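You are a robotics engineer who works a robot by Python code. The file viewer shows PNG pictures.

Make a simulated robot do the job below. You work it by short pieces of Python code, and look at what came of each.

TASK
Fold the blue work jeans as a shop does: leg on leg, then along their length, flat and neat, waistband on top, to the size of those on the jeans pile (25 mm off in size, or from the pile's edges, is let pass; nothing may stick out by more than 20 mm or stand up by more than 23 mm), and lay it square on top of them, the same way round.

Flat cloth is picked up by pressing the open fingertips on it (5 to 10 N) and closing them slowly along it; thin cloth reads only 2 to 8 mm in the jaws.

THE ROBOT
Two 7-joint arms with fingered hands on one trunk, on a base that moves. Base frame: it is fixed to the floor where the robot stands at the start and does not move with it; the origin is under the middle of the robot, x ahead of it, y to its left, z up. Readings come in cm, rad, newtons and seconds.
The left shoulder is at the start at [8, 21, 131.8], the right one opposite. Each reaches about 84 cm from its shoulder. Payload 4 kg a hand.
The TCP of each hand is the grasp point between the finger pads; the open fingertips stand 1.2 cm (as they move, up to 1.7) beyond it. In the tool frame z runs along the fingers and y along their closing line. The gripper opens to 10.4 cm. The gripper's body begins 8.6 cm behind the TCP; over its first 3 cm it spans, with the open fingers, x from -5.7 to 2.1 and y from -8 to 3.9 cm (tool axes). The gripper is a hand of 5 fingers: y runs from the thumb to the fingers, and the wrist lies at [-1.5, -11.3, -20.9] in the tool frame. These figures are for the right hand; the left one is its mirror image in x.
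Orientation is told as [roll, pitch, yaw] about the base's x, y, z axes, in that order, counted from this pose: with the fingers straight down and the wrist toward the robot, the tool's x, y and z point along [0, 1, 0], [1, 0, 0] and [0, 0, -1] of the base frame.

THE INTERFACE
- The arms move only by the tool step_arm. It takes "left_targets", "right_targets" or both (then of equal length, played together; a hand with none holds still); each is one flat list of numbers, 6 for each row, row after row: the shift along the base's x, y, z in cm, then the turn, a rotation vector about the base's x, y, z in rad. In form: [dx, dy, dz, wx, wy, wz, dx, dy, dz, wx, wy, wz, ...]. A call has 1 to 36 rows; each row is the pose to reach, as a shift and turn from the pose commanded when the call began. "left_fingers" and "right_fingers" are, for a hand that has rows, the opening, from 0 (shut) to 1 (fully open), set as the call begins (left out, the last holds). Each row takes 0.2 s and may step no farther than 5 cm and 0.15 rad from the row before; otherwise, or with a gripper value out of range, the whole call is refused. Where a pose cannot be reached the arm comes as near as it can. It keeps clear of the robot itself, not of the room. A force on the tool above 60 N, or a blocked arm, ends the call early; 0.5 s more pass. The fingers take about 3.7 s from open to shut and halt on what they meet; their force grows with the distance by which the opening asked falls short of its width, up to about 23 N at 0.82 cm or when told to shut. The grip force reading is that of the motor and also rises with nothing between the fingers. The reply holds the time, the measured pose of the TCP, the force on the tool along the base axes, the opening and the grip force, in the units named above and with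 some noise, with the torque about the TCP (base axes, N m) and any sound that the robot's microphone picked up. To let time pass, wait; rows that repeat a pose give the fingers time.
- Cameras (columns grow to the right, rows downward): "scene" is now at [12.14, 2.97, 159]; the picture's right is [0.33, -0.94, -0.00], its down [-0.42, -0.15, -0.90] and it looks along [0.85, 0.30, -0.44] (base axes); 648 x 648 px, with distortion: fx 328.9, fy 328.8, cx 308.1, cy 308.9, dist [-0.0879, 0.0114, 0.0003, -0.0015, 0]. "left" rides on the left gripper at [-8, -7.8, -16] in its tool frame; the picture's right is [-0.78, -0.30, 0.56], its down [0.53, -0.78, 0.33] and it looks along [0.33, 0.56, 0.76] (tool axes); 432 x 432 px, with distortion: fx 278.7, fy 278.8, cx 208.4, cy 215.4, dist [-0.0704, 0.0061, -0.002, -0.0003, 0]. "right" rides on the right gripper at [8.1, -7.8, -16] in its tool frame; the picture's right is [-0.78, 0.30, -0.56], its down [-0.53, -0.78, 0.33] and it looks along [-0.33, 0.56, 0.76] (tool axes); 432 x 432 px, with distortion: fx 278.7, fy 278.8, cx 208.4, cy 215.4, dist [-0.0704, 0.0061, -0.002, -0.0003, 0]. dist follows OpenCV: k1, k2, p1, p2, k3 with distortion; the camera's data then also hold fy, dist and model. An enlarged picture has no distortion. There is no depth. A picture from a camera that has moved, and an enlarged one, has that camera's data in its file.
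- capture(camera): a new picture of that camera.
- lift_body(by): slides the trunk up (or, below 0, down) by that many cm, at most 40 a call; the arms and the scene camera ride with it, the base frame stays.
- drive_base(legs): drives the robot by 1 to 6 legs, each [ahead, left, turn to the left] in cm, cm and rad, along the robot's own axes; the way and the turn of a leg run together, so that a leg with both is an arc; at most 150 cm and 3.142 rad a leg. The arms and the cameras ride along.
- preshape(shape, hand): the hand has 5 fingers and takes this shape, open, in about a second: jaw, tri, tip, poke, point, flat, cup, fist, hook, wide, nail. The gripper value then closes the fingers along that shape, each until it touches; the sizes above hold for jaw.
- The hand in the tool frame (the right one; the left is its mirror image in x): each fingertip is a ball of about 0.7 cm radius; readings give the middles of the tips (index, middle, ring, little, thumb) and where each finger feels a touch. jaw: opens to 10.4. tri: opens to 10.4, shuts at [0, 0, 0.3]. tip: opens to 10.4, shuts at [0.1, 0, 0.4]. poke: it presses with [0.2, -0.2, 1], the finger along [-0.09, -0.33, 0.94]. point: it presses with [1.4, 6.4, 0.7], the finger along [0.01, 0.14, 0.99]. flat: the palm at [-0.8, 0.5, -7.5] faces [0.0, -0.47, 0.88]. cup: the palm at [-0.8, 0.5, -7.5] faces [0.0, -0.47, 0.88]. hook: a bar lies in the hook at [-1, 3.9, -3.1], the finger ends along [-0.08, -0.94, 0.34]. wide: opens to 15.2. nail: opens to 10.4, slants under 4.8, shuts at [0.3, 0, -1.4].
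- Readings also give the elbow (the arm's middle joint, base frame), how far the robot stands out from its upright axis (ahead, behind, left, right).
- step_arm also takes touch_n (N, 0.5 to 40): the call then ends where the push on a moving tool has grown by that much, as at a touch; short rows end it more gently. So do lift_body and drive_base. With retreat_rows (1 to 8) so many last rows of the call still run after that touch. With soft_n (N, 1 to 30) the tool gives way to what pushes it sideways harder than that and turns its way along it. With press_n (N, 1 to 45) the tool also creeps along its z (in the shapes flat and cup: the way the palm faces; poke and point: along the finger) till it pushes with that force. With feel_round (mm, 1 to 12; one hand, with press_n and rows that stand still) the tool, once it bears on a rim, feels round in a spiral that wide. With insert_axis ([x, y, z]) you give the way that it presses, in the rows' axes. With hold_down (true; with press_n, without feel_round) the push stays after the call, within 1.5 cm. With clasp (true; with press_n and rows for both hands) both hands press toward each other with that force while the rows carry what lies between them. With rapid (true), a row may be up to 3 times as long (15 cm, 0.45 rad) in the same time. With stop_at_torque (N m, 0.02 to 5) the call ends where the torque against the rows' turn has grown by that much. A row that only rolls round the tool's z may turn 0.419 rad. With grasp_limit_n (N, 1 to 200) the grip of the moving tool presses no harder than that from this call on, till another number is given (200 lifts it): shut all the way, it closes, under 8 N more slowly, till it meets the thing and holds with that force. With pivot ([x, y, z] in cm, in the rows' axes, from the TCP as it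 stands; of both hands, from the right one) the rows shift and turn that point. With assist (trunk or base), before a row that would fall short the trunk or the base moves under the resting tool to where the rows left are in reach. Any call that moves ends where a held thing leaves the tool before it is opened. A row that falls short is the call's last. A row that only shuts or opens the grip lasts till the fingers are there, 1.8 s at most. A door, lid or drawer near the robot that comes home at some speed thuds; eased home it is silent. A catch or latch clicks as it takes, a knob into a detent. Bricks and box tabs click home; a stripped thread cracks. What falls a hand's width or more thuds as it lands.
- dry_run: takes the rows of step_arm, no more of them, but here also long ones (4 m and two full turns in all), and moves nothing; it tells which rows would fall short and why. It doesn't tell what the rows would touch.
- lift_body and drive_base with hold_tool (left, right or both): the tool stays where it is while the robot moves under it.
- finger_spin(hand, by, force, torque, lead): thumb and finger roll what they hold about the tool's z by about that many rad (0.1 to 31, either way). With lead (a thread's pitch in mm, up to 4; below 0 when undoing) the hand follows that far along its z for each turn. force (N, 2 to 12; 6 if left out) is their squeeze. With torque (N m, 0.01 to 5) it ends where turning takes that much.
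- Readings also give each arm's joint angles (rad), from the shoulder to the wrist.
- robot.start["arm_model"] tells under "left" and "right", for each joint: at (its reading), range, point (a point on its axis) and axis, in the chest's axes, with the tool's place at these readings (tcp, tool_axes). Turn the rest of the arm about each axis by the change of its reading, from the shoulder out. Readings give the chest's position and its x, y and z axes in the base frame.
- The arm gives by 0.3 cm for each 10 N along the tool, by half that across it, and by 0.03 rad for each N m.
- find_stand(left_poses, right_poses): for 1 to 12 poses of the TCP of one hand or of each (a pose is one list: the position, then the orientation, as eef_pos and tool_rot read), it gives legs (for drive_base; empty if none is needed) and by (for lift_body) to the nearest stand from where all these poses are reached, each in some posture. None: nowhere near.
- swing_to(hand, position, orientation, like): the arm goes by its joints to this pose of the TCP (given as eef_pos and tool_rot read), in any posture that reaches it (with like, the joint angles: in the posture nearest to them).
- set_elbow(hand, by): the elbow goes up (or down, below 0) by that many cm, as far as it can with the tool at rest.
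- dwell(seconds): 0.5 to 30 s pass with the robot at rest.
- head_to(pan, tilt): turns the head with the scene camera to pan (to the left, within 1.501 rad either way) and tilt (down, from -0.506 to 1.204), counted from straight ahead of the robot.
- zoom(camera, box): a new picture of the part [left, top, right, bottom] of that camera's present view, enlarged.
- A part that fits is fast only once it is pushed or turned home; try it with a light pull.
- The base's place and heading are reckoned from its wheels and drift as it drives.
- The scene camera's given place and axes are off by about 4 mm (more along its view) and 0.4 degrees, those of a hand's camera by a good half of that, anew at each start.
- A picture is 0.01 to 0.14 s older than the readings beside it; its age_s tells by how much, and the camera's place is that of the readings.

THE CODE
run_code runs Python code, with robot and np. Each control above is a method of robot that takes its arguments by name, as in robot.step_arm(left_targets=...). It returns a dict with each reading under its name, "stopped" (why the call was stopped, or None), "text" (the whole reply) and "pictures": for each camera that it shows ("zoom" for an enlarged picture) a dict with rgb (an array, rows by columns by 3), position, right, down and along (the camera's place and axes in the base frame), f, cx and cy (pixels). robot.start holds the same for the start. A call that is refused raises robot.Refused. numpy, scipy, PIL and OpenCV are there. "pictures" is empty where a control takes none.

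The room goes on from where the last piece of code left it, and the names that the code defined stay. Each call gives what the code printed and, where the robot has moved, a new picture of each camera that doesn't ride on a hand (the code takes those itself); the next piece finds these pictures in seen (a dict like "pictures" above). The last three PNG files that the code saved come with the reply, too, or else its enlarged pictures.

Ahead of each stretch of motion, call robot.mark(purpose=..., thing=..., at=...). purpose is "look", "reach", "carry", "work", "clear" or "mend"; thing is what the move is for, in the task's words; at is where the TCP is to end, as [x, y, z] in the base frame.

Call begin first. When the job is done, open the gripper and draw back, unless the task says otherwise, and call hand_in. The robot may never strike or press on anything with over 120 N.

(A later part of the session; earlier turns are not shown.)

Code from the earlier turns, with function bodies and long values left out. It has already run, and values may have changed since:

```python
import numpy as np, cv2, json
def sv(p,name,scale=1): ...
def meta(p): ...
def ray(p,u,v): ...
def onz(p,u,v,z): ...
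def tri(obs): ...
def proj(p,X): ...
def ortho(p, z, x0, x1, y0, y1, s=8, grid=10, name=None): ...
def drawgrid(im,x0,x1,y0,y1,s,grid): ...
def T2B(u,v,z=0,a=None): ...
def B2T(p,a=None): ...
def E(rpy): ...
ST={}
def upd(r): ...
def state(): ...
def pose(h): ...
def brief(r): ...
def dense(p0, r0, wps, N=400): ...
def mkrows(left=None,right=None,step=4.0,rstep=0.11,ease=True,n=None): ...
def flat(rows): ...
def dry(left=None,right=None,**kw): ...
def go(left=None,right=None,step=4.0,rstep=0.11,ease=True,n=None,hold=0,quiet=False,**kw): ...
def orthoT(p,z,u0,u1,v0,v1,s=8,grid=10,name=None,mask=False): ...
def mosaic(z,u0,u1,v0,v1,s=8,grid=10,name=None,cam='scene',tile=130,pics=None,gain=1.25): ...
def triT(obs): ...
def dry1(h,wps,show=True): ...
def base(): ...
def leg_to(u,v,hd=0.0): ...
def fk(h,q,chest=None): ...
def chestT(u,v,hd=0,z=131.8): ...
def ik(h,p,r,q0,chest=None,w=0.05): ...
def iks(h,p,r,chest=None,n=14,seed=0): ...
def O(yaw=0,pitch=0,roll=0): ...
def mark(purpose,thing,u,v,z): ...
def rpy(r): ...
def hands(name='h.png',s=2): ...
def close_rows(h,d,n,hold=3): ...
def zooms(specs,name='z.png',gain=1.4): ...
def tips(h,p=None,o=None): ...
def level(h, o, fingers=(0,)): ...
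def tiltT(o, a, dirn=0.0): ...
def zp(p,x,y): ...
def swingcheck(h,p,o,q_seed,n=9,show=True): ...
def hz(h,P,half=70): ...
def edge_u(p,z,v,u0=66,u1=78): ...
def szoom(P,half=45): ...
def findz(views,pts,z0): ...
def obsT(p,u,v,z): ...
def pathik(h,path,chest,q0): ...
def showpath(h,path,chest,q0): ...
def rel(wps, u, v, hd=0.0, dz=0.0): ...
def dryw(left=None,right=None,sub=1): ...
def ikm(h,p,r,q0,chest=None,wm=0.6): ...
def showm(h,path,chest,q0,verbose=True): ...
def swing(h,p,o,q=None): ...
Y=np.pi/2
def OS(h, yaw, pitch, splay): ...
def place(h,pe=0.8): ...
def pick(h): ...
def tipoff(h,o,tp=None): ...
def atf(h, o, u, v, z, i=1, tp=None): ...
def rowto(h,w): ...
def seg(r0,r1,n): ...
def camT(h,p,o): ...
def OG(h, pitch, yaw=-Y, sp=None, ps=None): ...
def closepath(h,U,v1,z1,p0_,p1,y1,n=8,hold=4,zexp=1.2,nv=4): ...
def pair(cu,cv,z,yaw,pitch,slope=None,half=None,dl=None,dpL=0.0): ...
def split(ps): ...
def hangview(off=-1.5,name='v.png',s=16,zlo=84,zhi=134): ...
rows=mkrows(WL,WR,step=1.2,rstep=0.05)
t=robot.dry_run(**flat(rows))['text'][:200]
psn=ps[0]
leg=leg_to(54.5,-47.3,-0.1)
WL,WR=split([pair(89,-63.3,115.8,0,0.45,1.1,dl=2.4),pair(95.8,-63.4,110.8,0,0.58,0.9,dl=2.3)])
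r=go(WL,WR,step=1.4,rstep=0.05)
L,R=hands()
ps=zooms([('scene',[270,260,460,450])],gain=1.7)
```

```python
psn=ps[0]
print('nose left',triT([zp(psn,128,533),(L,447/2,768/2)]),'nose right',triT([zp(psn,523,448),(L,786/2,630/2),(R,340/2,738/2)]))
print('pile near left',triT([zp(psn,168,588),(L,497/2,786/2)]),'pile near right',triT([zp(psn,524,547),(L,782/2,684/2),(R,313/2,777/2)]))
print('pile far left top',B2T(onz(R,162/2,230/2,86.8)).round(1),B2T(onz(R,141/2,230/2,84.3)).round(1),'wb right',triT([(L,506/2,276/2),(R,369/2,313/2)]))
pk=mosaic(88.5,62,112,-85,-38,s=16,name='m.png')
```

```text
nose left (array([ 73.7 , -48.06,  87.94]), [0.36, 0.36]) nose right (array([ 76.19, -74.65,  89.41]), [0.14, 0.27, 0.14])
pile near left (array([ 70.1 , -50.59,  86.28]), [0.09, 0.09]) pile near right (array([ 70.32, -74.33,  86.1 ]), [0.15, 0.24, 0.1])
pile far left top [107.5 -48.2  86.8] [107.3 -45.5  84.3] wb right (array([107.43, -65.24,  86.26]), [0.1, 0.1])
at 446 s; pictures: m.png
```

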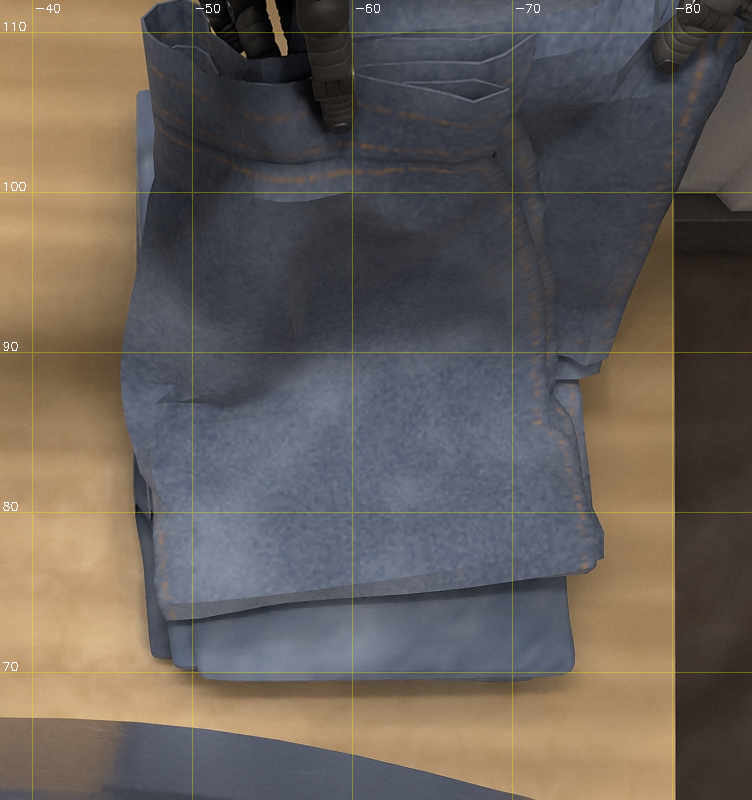

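```python
mark('mend','blue work jeans',103,-56.3,92.5)
WL,WR=split([pair(90.5,-63.4,115.5,0,0.48,1.1,dl=2.1),pair(87.5,-63.4,121,0,0.38,1.4,dl=2.1),pair(87,-63.4,125.5,0,0.33,Y,dl=2.1)])
rows=mkrows(WL,WR,step=1.7,rstep=0.05)
t=robot.dry_run(**flat(rows))['text'][:300];print(t)
if t.startswith('every'):
    r=upd(robot.step_arm(**flat(rows)));brief(r)
    bu,bv,bh=base()
    r=upd(robot.drive_base(legs=[leg_to(bu-17.3,bv,bh)]));brief(r);print(base())
    print(ST['left_fingertips'],ST['right_fingertips'])
    L,R=hands()
```

```text
every row is in reach
left fingertips at the last pose, as now bent (base frame): [[80.8, -65.9, 124.0], [80.6, -64.3, 123.5], [80.2, -62.5, 123.7], [84.3, -61.0, 123.0], [78.4, -65.0, 124.8]]
right fingertips at the last pose, as now bent (base frame): [[79.3, -79.2, 126.1], [78.8, -80.8, 125.6], [
t 448.5 stopped: None
  left T [ 86.93 -56.06 124.48] rot [-0.314, 0.335, -0.059] F [1.0, -0.1, -7.2] open 0.57 grip 12.0 elb [ 93. -22. 138.]
  right T [ 86.98 -70.88 126.56] rot [0.319, 0.342, -0.161] F [-1.0, 0.7, -2.2] open 0.0 grip 12.4 elb [ 60. -99. 144.]
  | left joints allow a turn about the tool's z of: [4.538, -1.222]
  | right joints allow a turn about the tool's z of: [0.524, -3.491]
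t 450.6 stopped: None
  left T [ 69.32 -56.   124.56] rot [-0.314, 0.333, -0.061] F [1.2, -0.4, -5.0] open 0.57 grip 11.9 elb [ 76. -22. 138.]
  right T [ 69.35 -70.79 126.67] rot [0.321, 0.333, -0.161] F [0.8, 0.7, -1.7] open 0.0 grip 11.7 elb [ 43. -99. 144.]
(np.float64(37.21441979439436), np.float64(-46.90817262872845), -0.10099999999999999)
[[-0.53, 0.7, 0.51], [1.14, 0.69, 0.5], [2.68, -0.04, -0.01], [4.3, 4.02, -1.17], [0.17, -1.93, 0.35]] [[0.7, 0.63, 0.49], [-1.15, 0.59, 0.47], [-2.78, 0.03, 0.11], [-4.22, 0.18, -1.12], [0.42, -1.36, 0.55]]
at 451 s; pictures: scene, h.png
```

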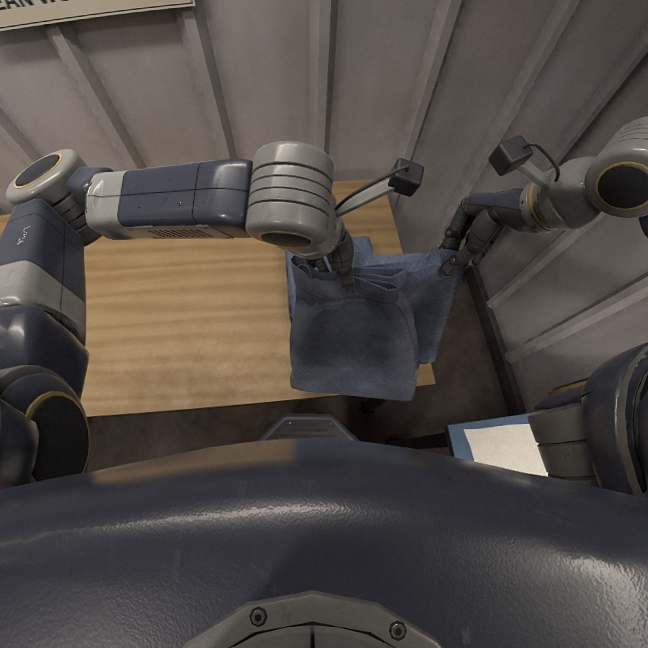

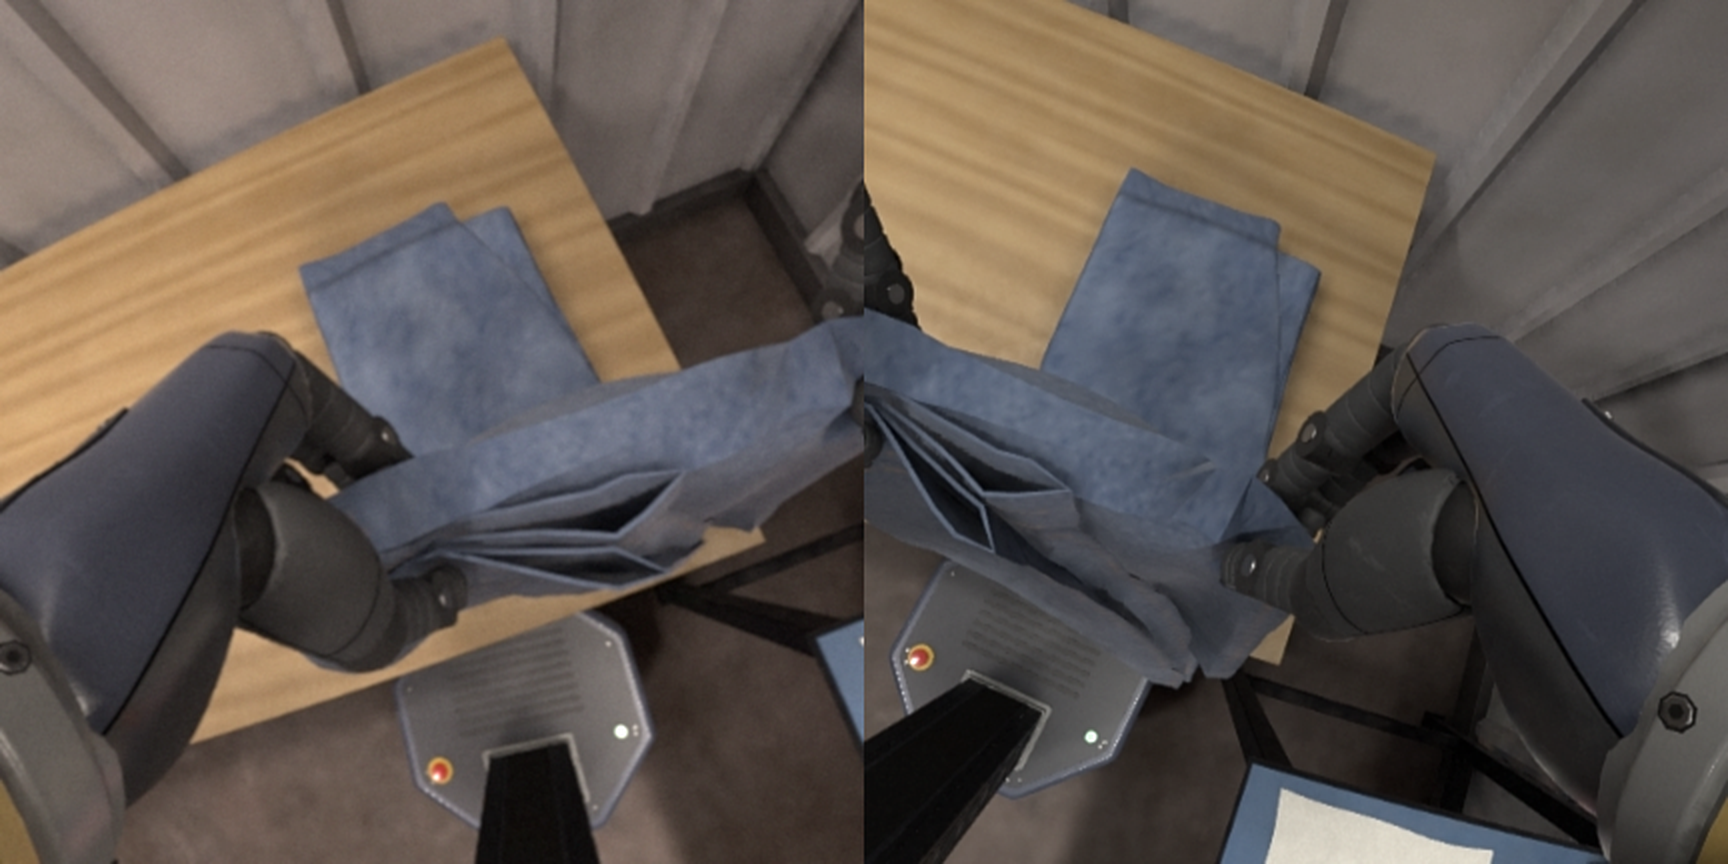

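```python
import time
def bottomrow():
    p=robot.capture(camera='scene')['pictures']['scene'];im=np.asarray(p['rgb']).astype(int)
    out=[]
    for x in (300,350,400):
        col=im[320:425,x-2:x+3].mean(1);blue=(col[:,2]>col[:,0]+4);y=320+np.where(blue)[0].max();out.append(round(float(B2T(onz(p,x,y,91))[0]),1))
    return out
for i in range(10):
    print(bottomrow());time.sleep(0.12)
print('pile wb right',triT([(L,443/2,203/2),(R,414/2,222/2)]),'far left',triT([(L,301/2,267/2),(R,268/2,169/2)]))
```

```text
[66.9, 66.7, 66.0]
[68.9, 67.0, 65.7]
[66.0, 65.0, 63.8]
[65.5, 64.6, 63.3]
[66.2, 65.8, 64.8]
[73.2, 67.0, 65.7]
[66.7, 66.0, 65.2]
[65.5, 64.8, 63.8]
[66.2, 65.8, 64.5]
[66.9, 66.5, 65.5]
pile wb right (array([106.55, -64.93,  87.67]), [0.14, 0.14]) far left (array([105.97, -46.93,  87.66]), [0.0, 0.0])
at 457 s; pictures: none, as the robot has not moved
```

```python
mark('carry','blue work jeans',103,-56.3,92.5)
VC=-63.5
WL,WR=split([pair(68.7,VC,122,0.01,0.33,Y,dl=2.1),pair(71.3,VC,120.5,0.02,0.33,Y,dl=2.1),pair(76.5,VC,118.7,0.02,0.35,1.45,dl=2.0),pair(81,VC,114.6,0.01,0.38,1.35,dl=1.7),pair(85,VC,109.7,0,0.42,1.25,dl=1.4),pair(88,VC,106,0,0.46,1.2,dl=1.2)])
rows=mkrows(WL,WR,step=1.35,rstep=0.05);print(len(rows['left_targets']))
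t=robot.dry_run(**flat(rows))['text'][:200];print(t)
if t.startswith('every'):
    r=upd(robot.step_arm(**flat(rows)));brief(r)
    L,R=hands()
    pk=mosaic(88.5,60,112,-85,-38,s=16,name='m.png')
```

```text
25
every row is in reach
left fingertips at the last pose, as now bent (base frame): [[81.8, -66.2, 104.8], [81.6, -64.5, 104.3], [81.1, -62.8, 104.6], [85.1, -61.2, 103.4], [79.5, -65.2, 105.9]]
right f
t 462.2 stopped: None
  left T [ 88.   -56.12 105.31] rot [-0.309, 0.462, -0.058] F [0.4, -1.0, -2.8] open 0.35 grip 11.7 elb [ 73. -21. 132.]
  right T [ 88.46 -70.87 106.45] rot [0.311, 0.459, -0.161] F [-0.4, -0.4, -0.9] open 0.0 grip 11.8 elb [ 60. -91. 135.]
  | left joints allow a turn about the tool's z of: [1.745, -1.222]
  | right joints allow a turn about the tool's z of: [1.745, -1.222]
at 463 s; pictures: scene, h.png, m.png
```

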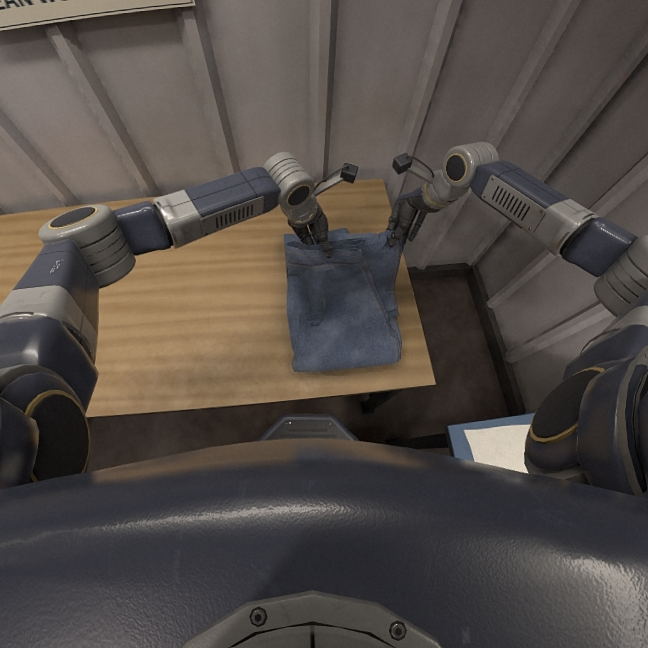

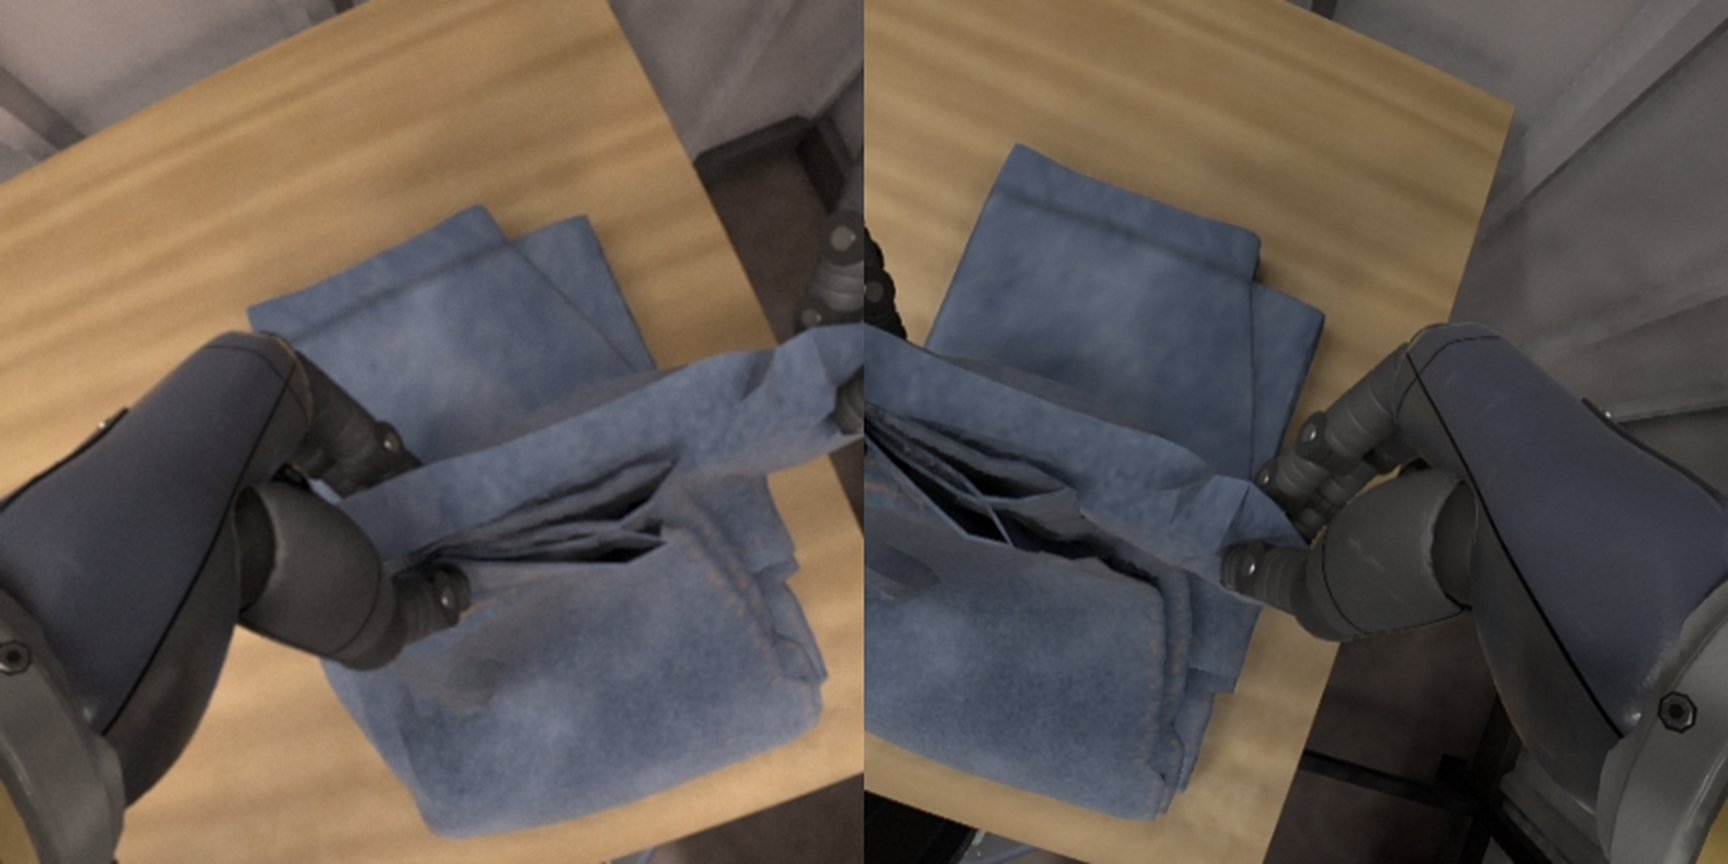

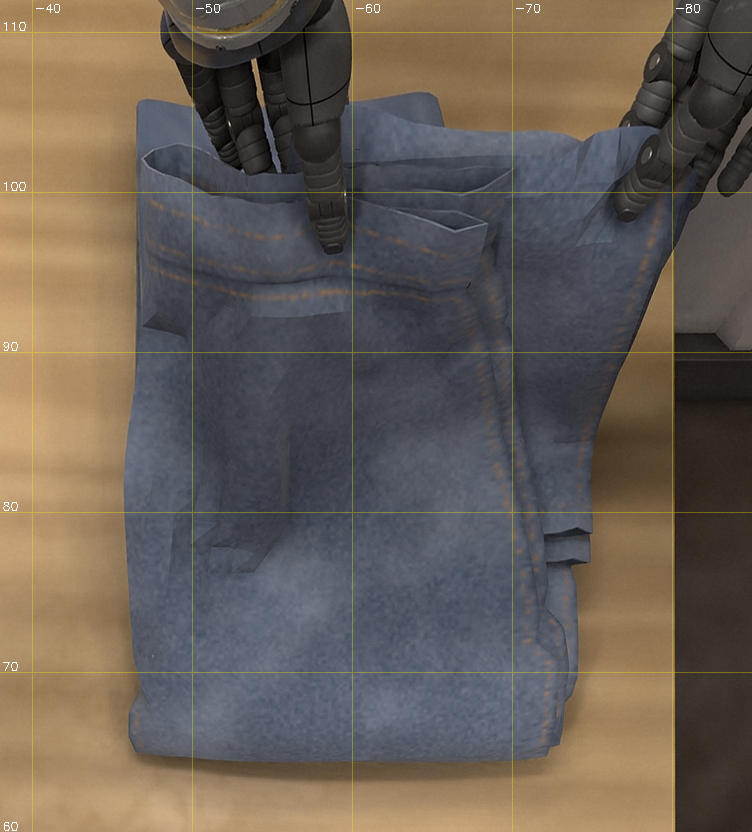

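```python
r=upd(robot.drive_base(legs=[leg_to(54.5,-47.5,-0.1)],hold_tool='both'));brief(r);print(base())
r=upd(robot.lift_body(by=-15,hold_tool='both'));brief(r);print(r['chest position'],r['left_joint angles'],r['right_joint angles'])
WL,WR=split([pair(92.5,VC,101.5,0,0.55,1.0,dl=1.1),pair(96.5,VC,97,0,0.68,0.8,dl=1.0),pair(100,VC,93.8,0,0.8,0.5,dl=1.0),pair(103.5,VC,92.8,0,0.85,0.3,dl=1.0),pair(108,VC,93.5,0,0.75,0.3,dl=1.0)])
print(dryw(WL,WR))
L,R=hands()
```

```text
t 467.1 stopped: None
  left T [ 88.23 -56.14 105.29] rot [-0.309, 0.462, -0.058] F [1.2, -2.5, -2.7] open 0.35 grip 12.6 elb [ 87. -18. 128.]
  right T [ 88.67 -70.98 106.45] rot [0.311, 0.466, -0.159] F [0.5, 1.1, 0.2] open 0.0 grip 12.1 elb [ 64. -97. 135.]
(np.float64(54.60398933981435), np.float64(-47.0399718131021), -0.09599999999999999)
t 469.8 stopped: None
  left T [ 88.18 -56.19 105.3 ] rot [-0.309, 0.462, -0.058] F [1.6, -1.6, -2.7] open 0.35 grip 11.8 elb [ 91. -20. 119.]
  right T [ 88.64 -70.97 106.55] rot [0.311, 0.464, -0.159] F [-0.3, -1.4, -1.3] open 0.0 grip 11.7 elb [ 64. -99. 128.]
[49.12, -53.49, 130.81] [0.302, 1.19, -1.428, 1.958, 1.019, -1.62, 1.864] [1.265, 1.461, -1.573, 2.044, 1.522, -1.304, 0.885]
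every row is in reach
at 470 s; pictures: scene, h.png
```

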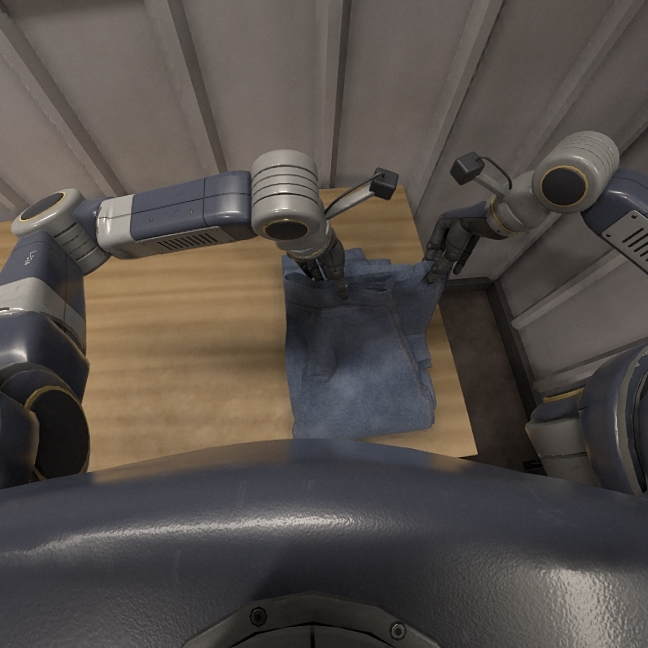

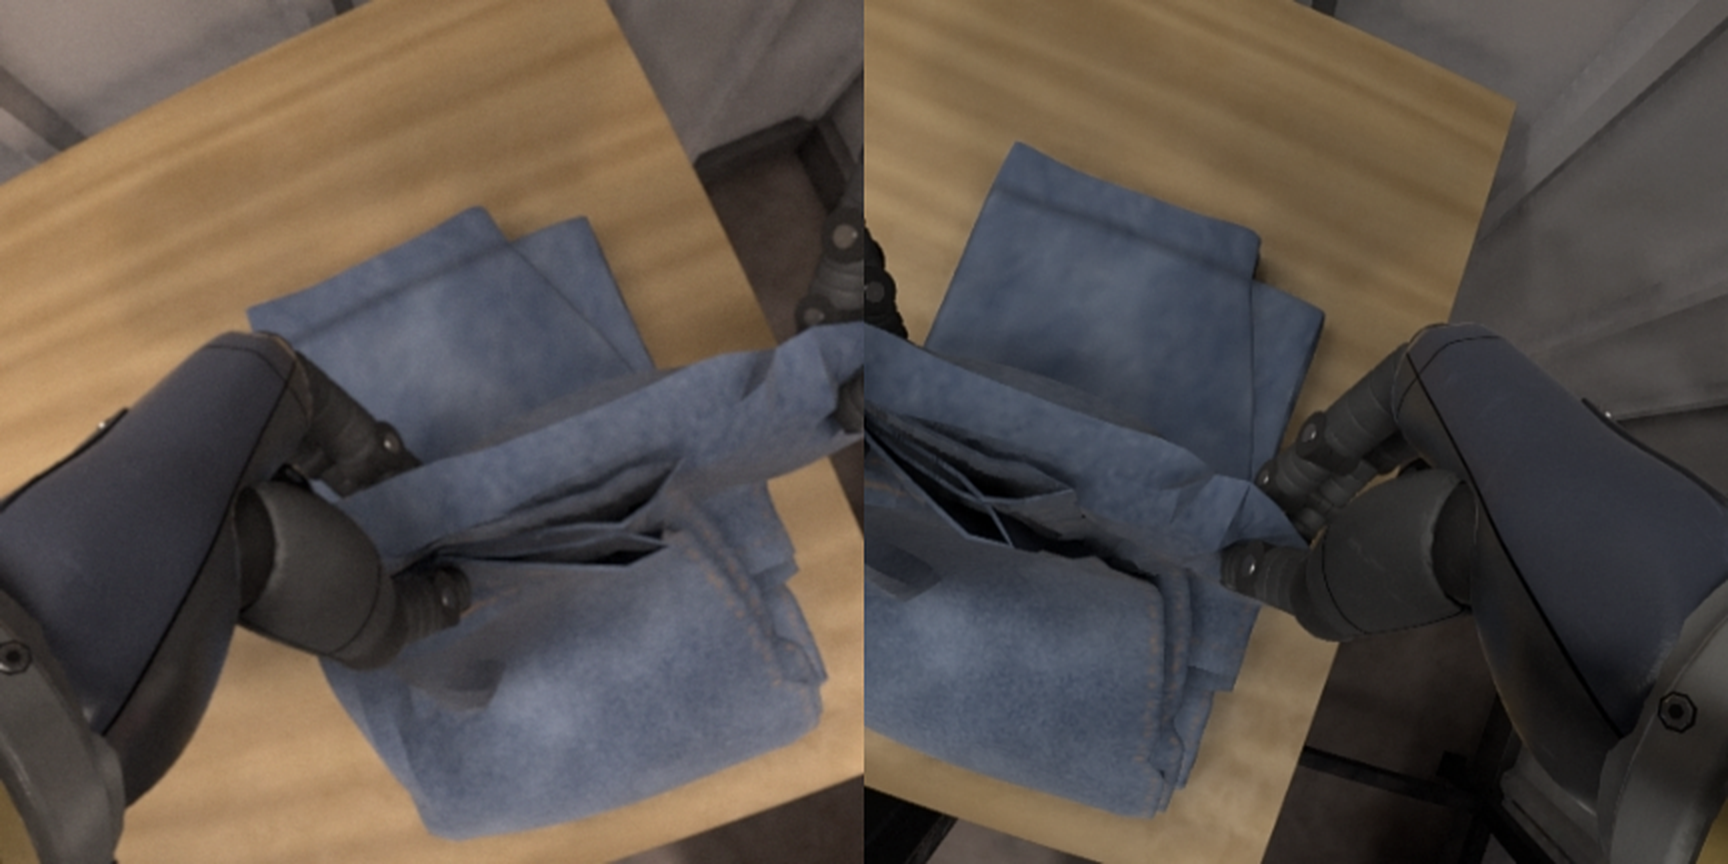

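```python
print(ST['left_fingertips'],ST['right_fingertips'])
WL,WR=split([pair(92.3,VC,101.3,0,0.55,1.0,dl=1.1),pair(96,VC,96.8,0,0.68,0.8,dl=1.0),pair(100,VC,93.3,0,0.8,0.5,dl=1.0)])
r=go(WL,WR,step=1.2,rstep=0.05)
print(ST['left_fingertips'],ST['right_fingertips'])
L,R=hands()
pk=mosaic(89,60,112,-85,-38,s=16,name='m.png')
```

```text
[[-0.82, 0.58, 0.48], [1.14, 0.57, 0.49], [2.68, -0.04, -0.01], [4.3, 4.02, -1.17], [0.1, -1.98, 0.25]] [[0.7, 0.63, 0.49], [-1.15, 0.59, 0.47], [-2.78, 0.03, 0.11], [-4.22, 0.18, -1.12], [0.42, -1.36, 0.55]]
t 473.9 stopped: None
  left T [ 99.49 -55.99  93.01] rot [-0.286, 0.803, -0.047] F [-2.3, -1.4, -1.6] open 0.14 grip 12.0 elb [ 90. -22. 116.]
  right T [100.44 -70.87  93.44] rot [0.285, 0.799, -0.178] F [-1.2, 1.0, -1.2] open 0.0 grip 12.5 elb [ 79. -91. 122.]
  | left joints allow a turn about the tool's z of: [1.92, -1.222]
  | right joints allow a turn about the tool's z of: [1.571, -1.396]
[[-0.81, 0.44, 0.48], [1.26, 0.41, 0.51], [2.68, -0.04, -0.01], [4.3, 4.02, -1.17], [0.07, -2.14, 0.35]] [[0.7, 0.63, 0.49], [-1.15, 0.59, 0.47], [-2.78, 0.03, 0.11], [-4.22, 0.18, -1.12], [0.29, -1.43, 0.53]]
at 474 s; pictures: scene, h.png, m.png
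```

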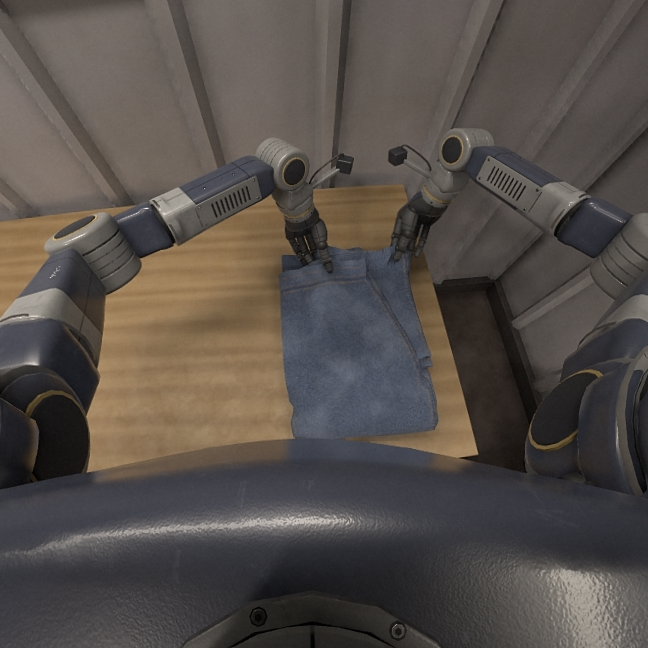

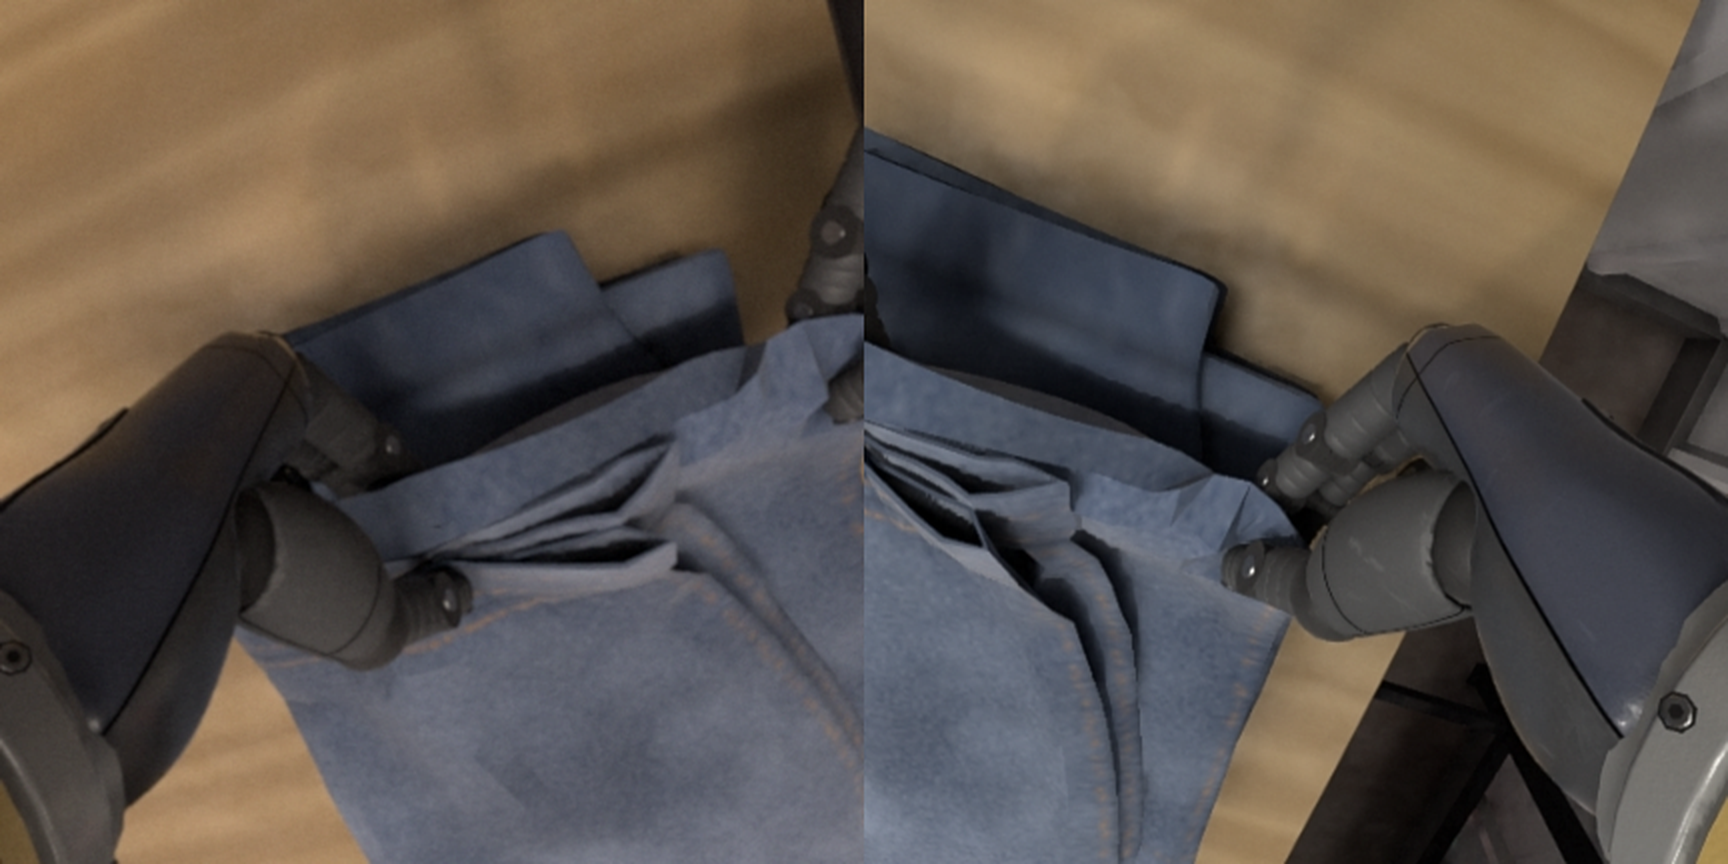

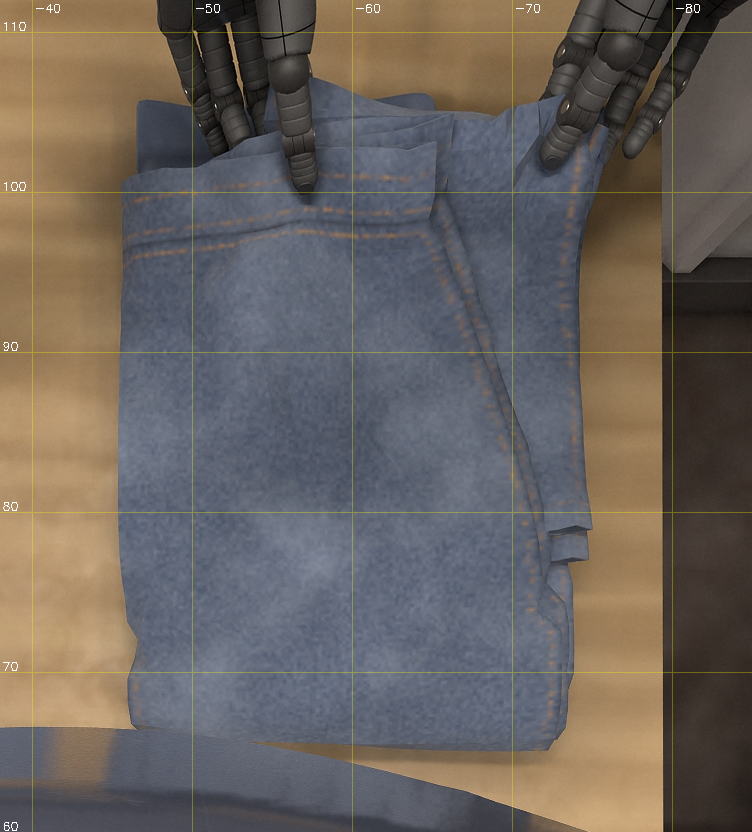

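```python
r=go(left=[(T2B(102.5,-56.4,92.3),OG('left',0.86,0))],right=[(T2B(104.2,-71.2,92.3),OG('right',0.86,0))],step=0.55,rstep=0.05)
L,R=hands()
pk=mosaic(89,60,112,-85,-38,s=16,name='m.png')
```

```text
t 476.4 stopped: None
  left T [102.53 -56.42  92.33] rot [-0.279, 0.855, -0.035] F [-1.0, 0.0, -2.1] open 0.03 grip 12.4 elb [ 91. -25. 116.]
  right T [104.16 -71.18  92.26] rot [0.281, 0.86, -0.178] F [-0.5, 1.0, -0.8] open 0.0 grip 12.1 elb [ 83. -87. 121.]
  | left joints allow a turn about the tool's z of: [1.571, -0.873]
  | right joints allow a turn about the tool's z of: [1.047, -0.873]
at 477 s; pictures: scene, h.png, m.png
```

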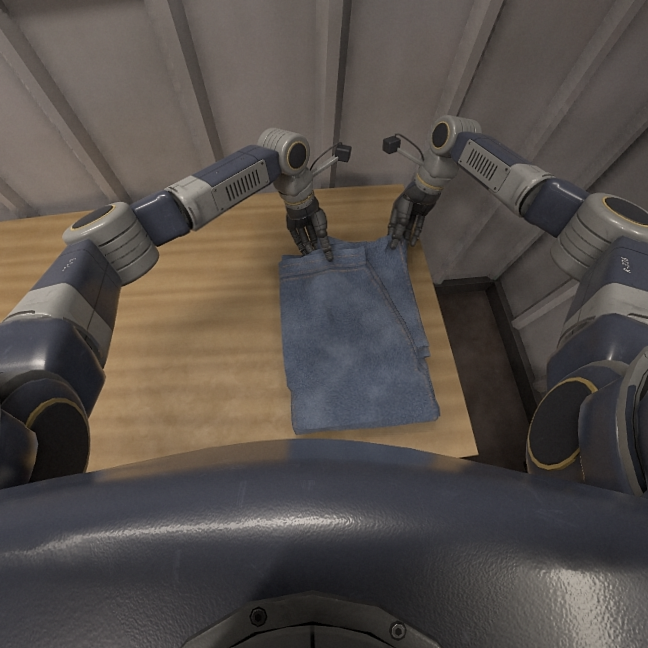

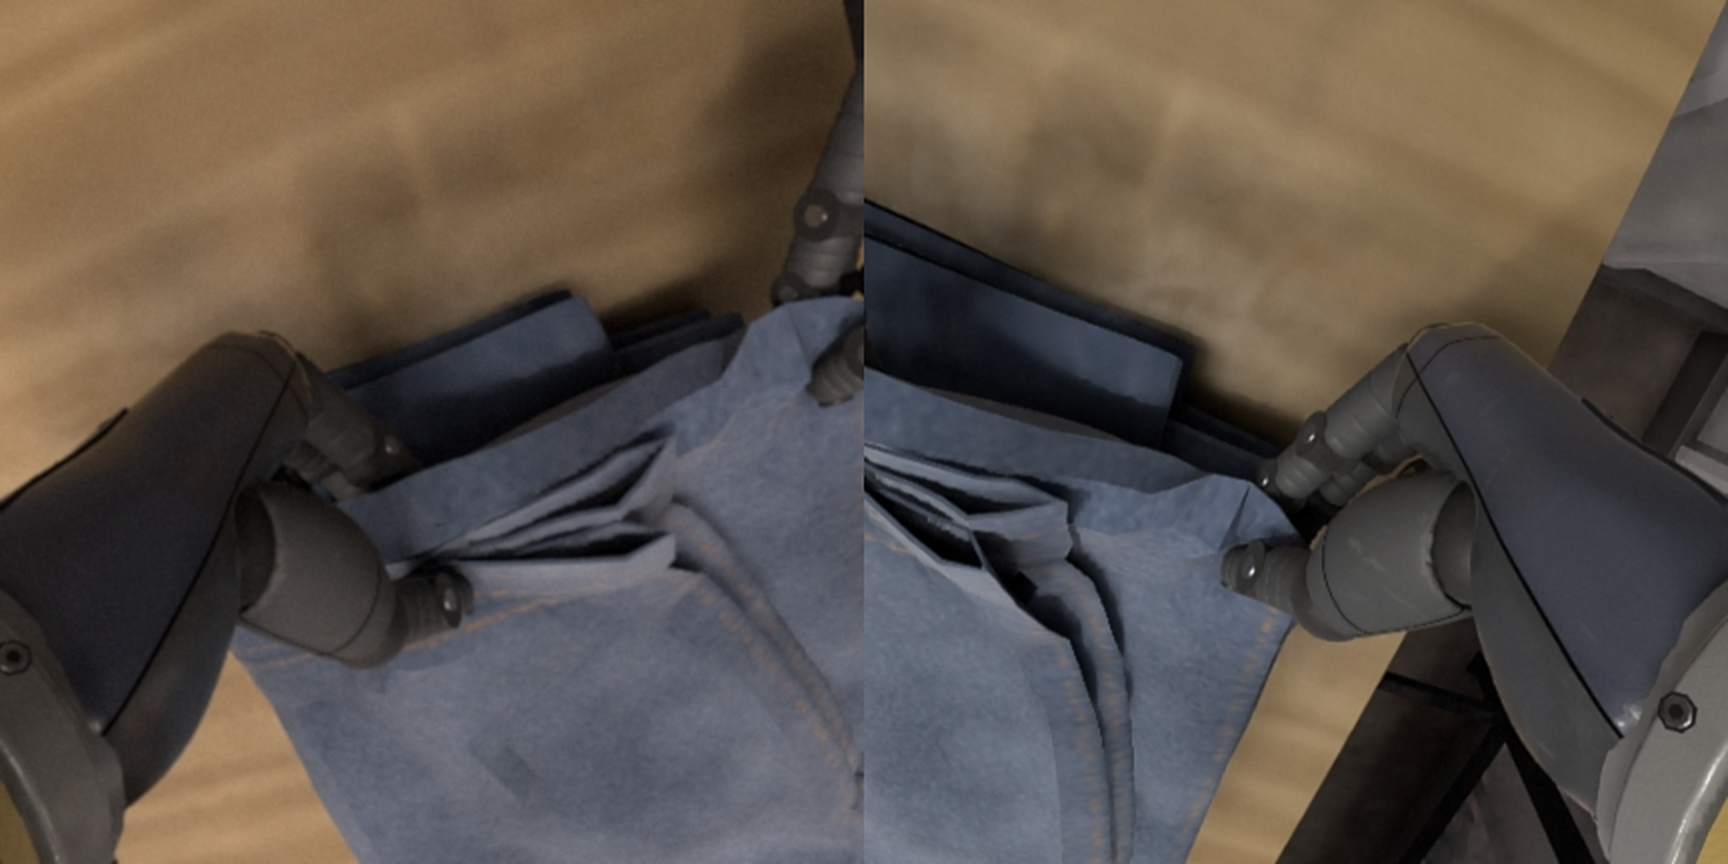

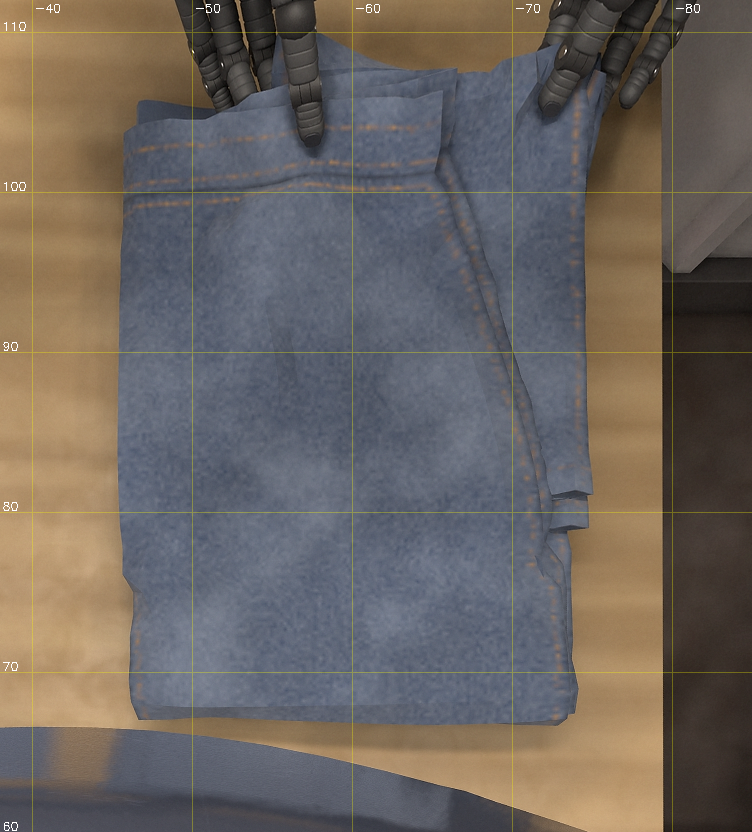

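```python
print(ST['left_fingertips'],ST['right_fingertips'])
ps=zooms([('left',[250,130,432,312]),('right',[0,150,220,330])],gain=1.9)
ps2=zooms([('scene',[310,215,425,300]),('scene',[380,335,460,440])],gain=1.7,name='z2.png')
```

```text
[[-0.65, 0.42, 0.55], [1.2, 0.23, 0.51], [2.68, -0.04, -0.01], [4.3, 4.02, -1.17], [0.12, -2.24, 0.39]] [[0.7, 0.63, 0.49], [-1.15, 0.59, 0.47], [-2.78, 0.01, 0.04], [-4.22, 0.18, -1.12], [0.29, -1.43, 0.53]]
at 477 s; pictures: z.png, z2.png
```

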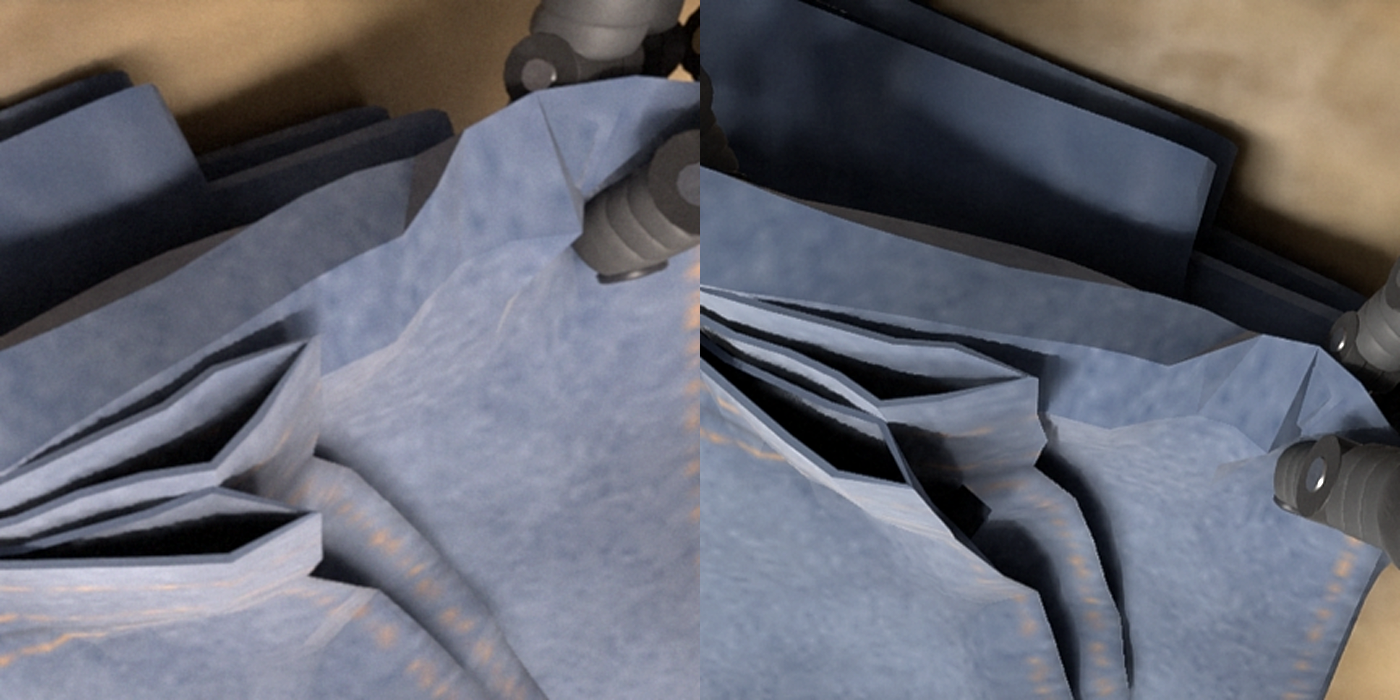

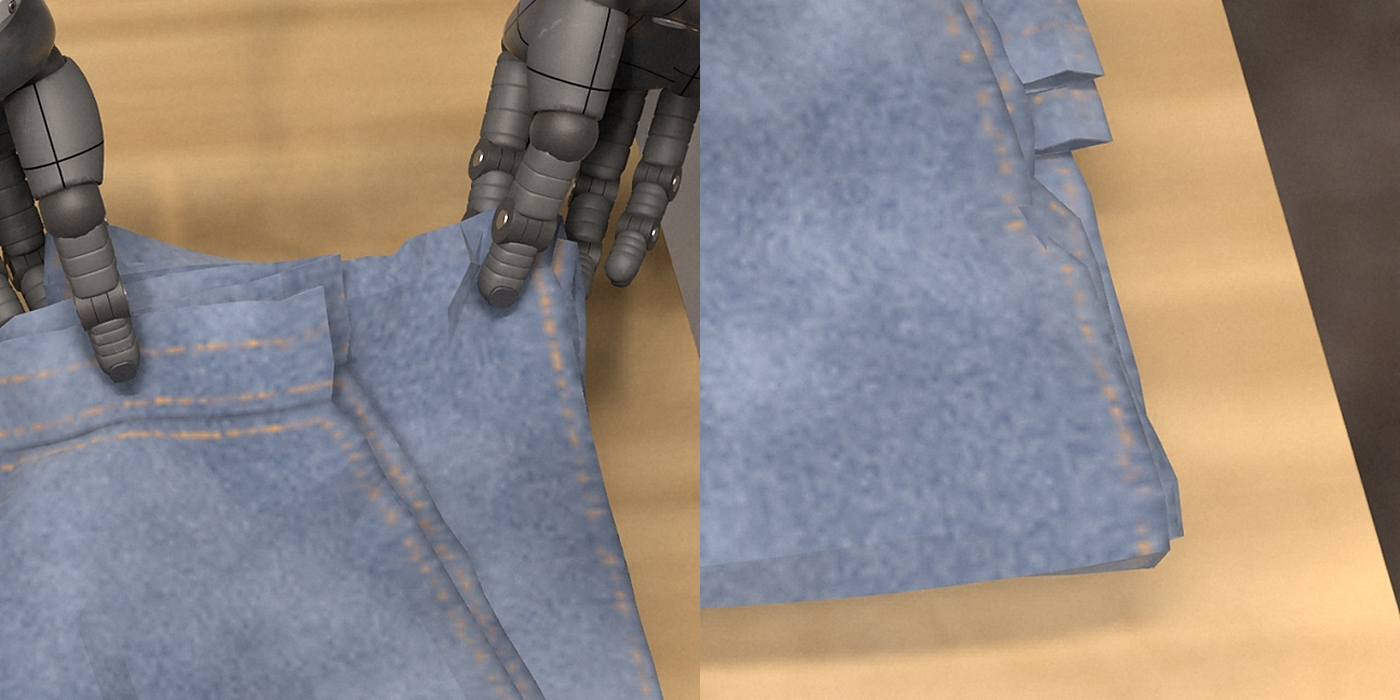

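```python
import inspect
pics=mosaic(89,60,120,-85,-35,s=16,grid=5,name='m.png')
L,R=hands()
for h in('left','right'): print(h,B2T(pose(h)[0]).round(2)); print(tips(h).round(1))
print({k:v for k,v in ST.items() if 'force' in k or 'open' in k or 'grip' in k})
```

```text
left [102.53 -56.42  92.33]
[[102.6 -57.2  91.8]
 [102.  -55.4  91.6]
 [101.8 -53.9  91.9]
 [104.8 -51.8  89.3]
 [100.8 -56.5  93.8]]
right [104.16 -71.18  92.26]
[[104.4 -70.4  91.6]
 [103.9 -72.1  91.3]
 [103.4 -73.8  91.7]
 [103.9 -75.5  92.1]
 [102.9 -70.7  93.1]]
{'left_ft_force': [-1.0, 0.0, -2.1], 'left_opening': 0.03, 'left_grasp_force': 12.4, 'right_ft_force': [-0.5, 1.0, -0.8], 'right_opening': 0.0, 'right_grasp_force': 12.1, 'left_mean force': [-0.62, -0.15, 4.13], 'right_mean force': [0.74, 2.89, 1.64]}
at 477 s; pictures: m.png, h.png
```

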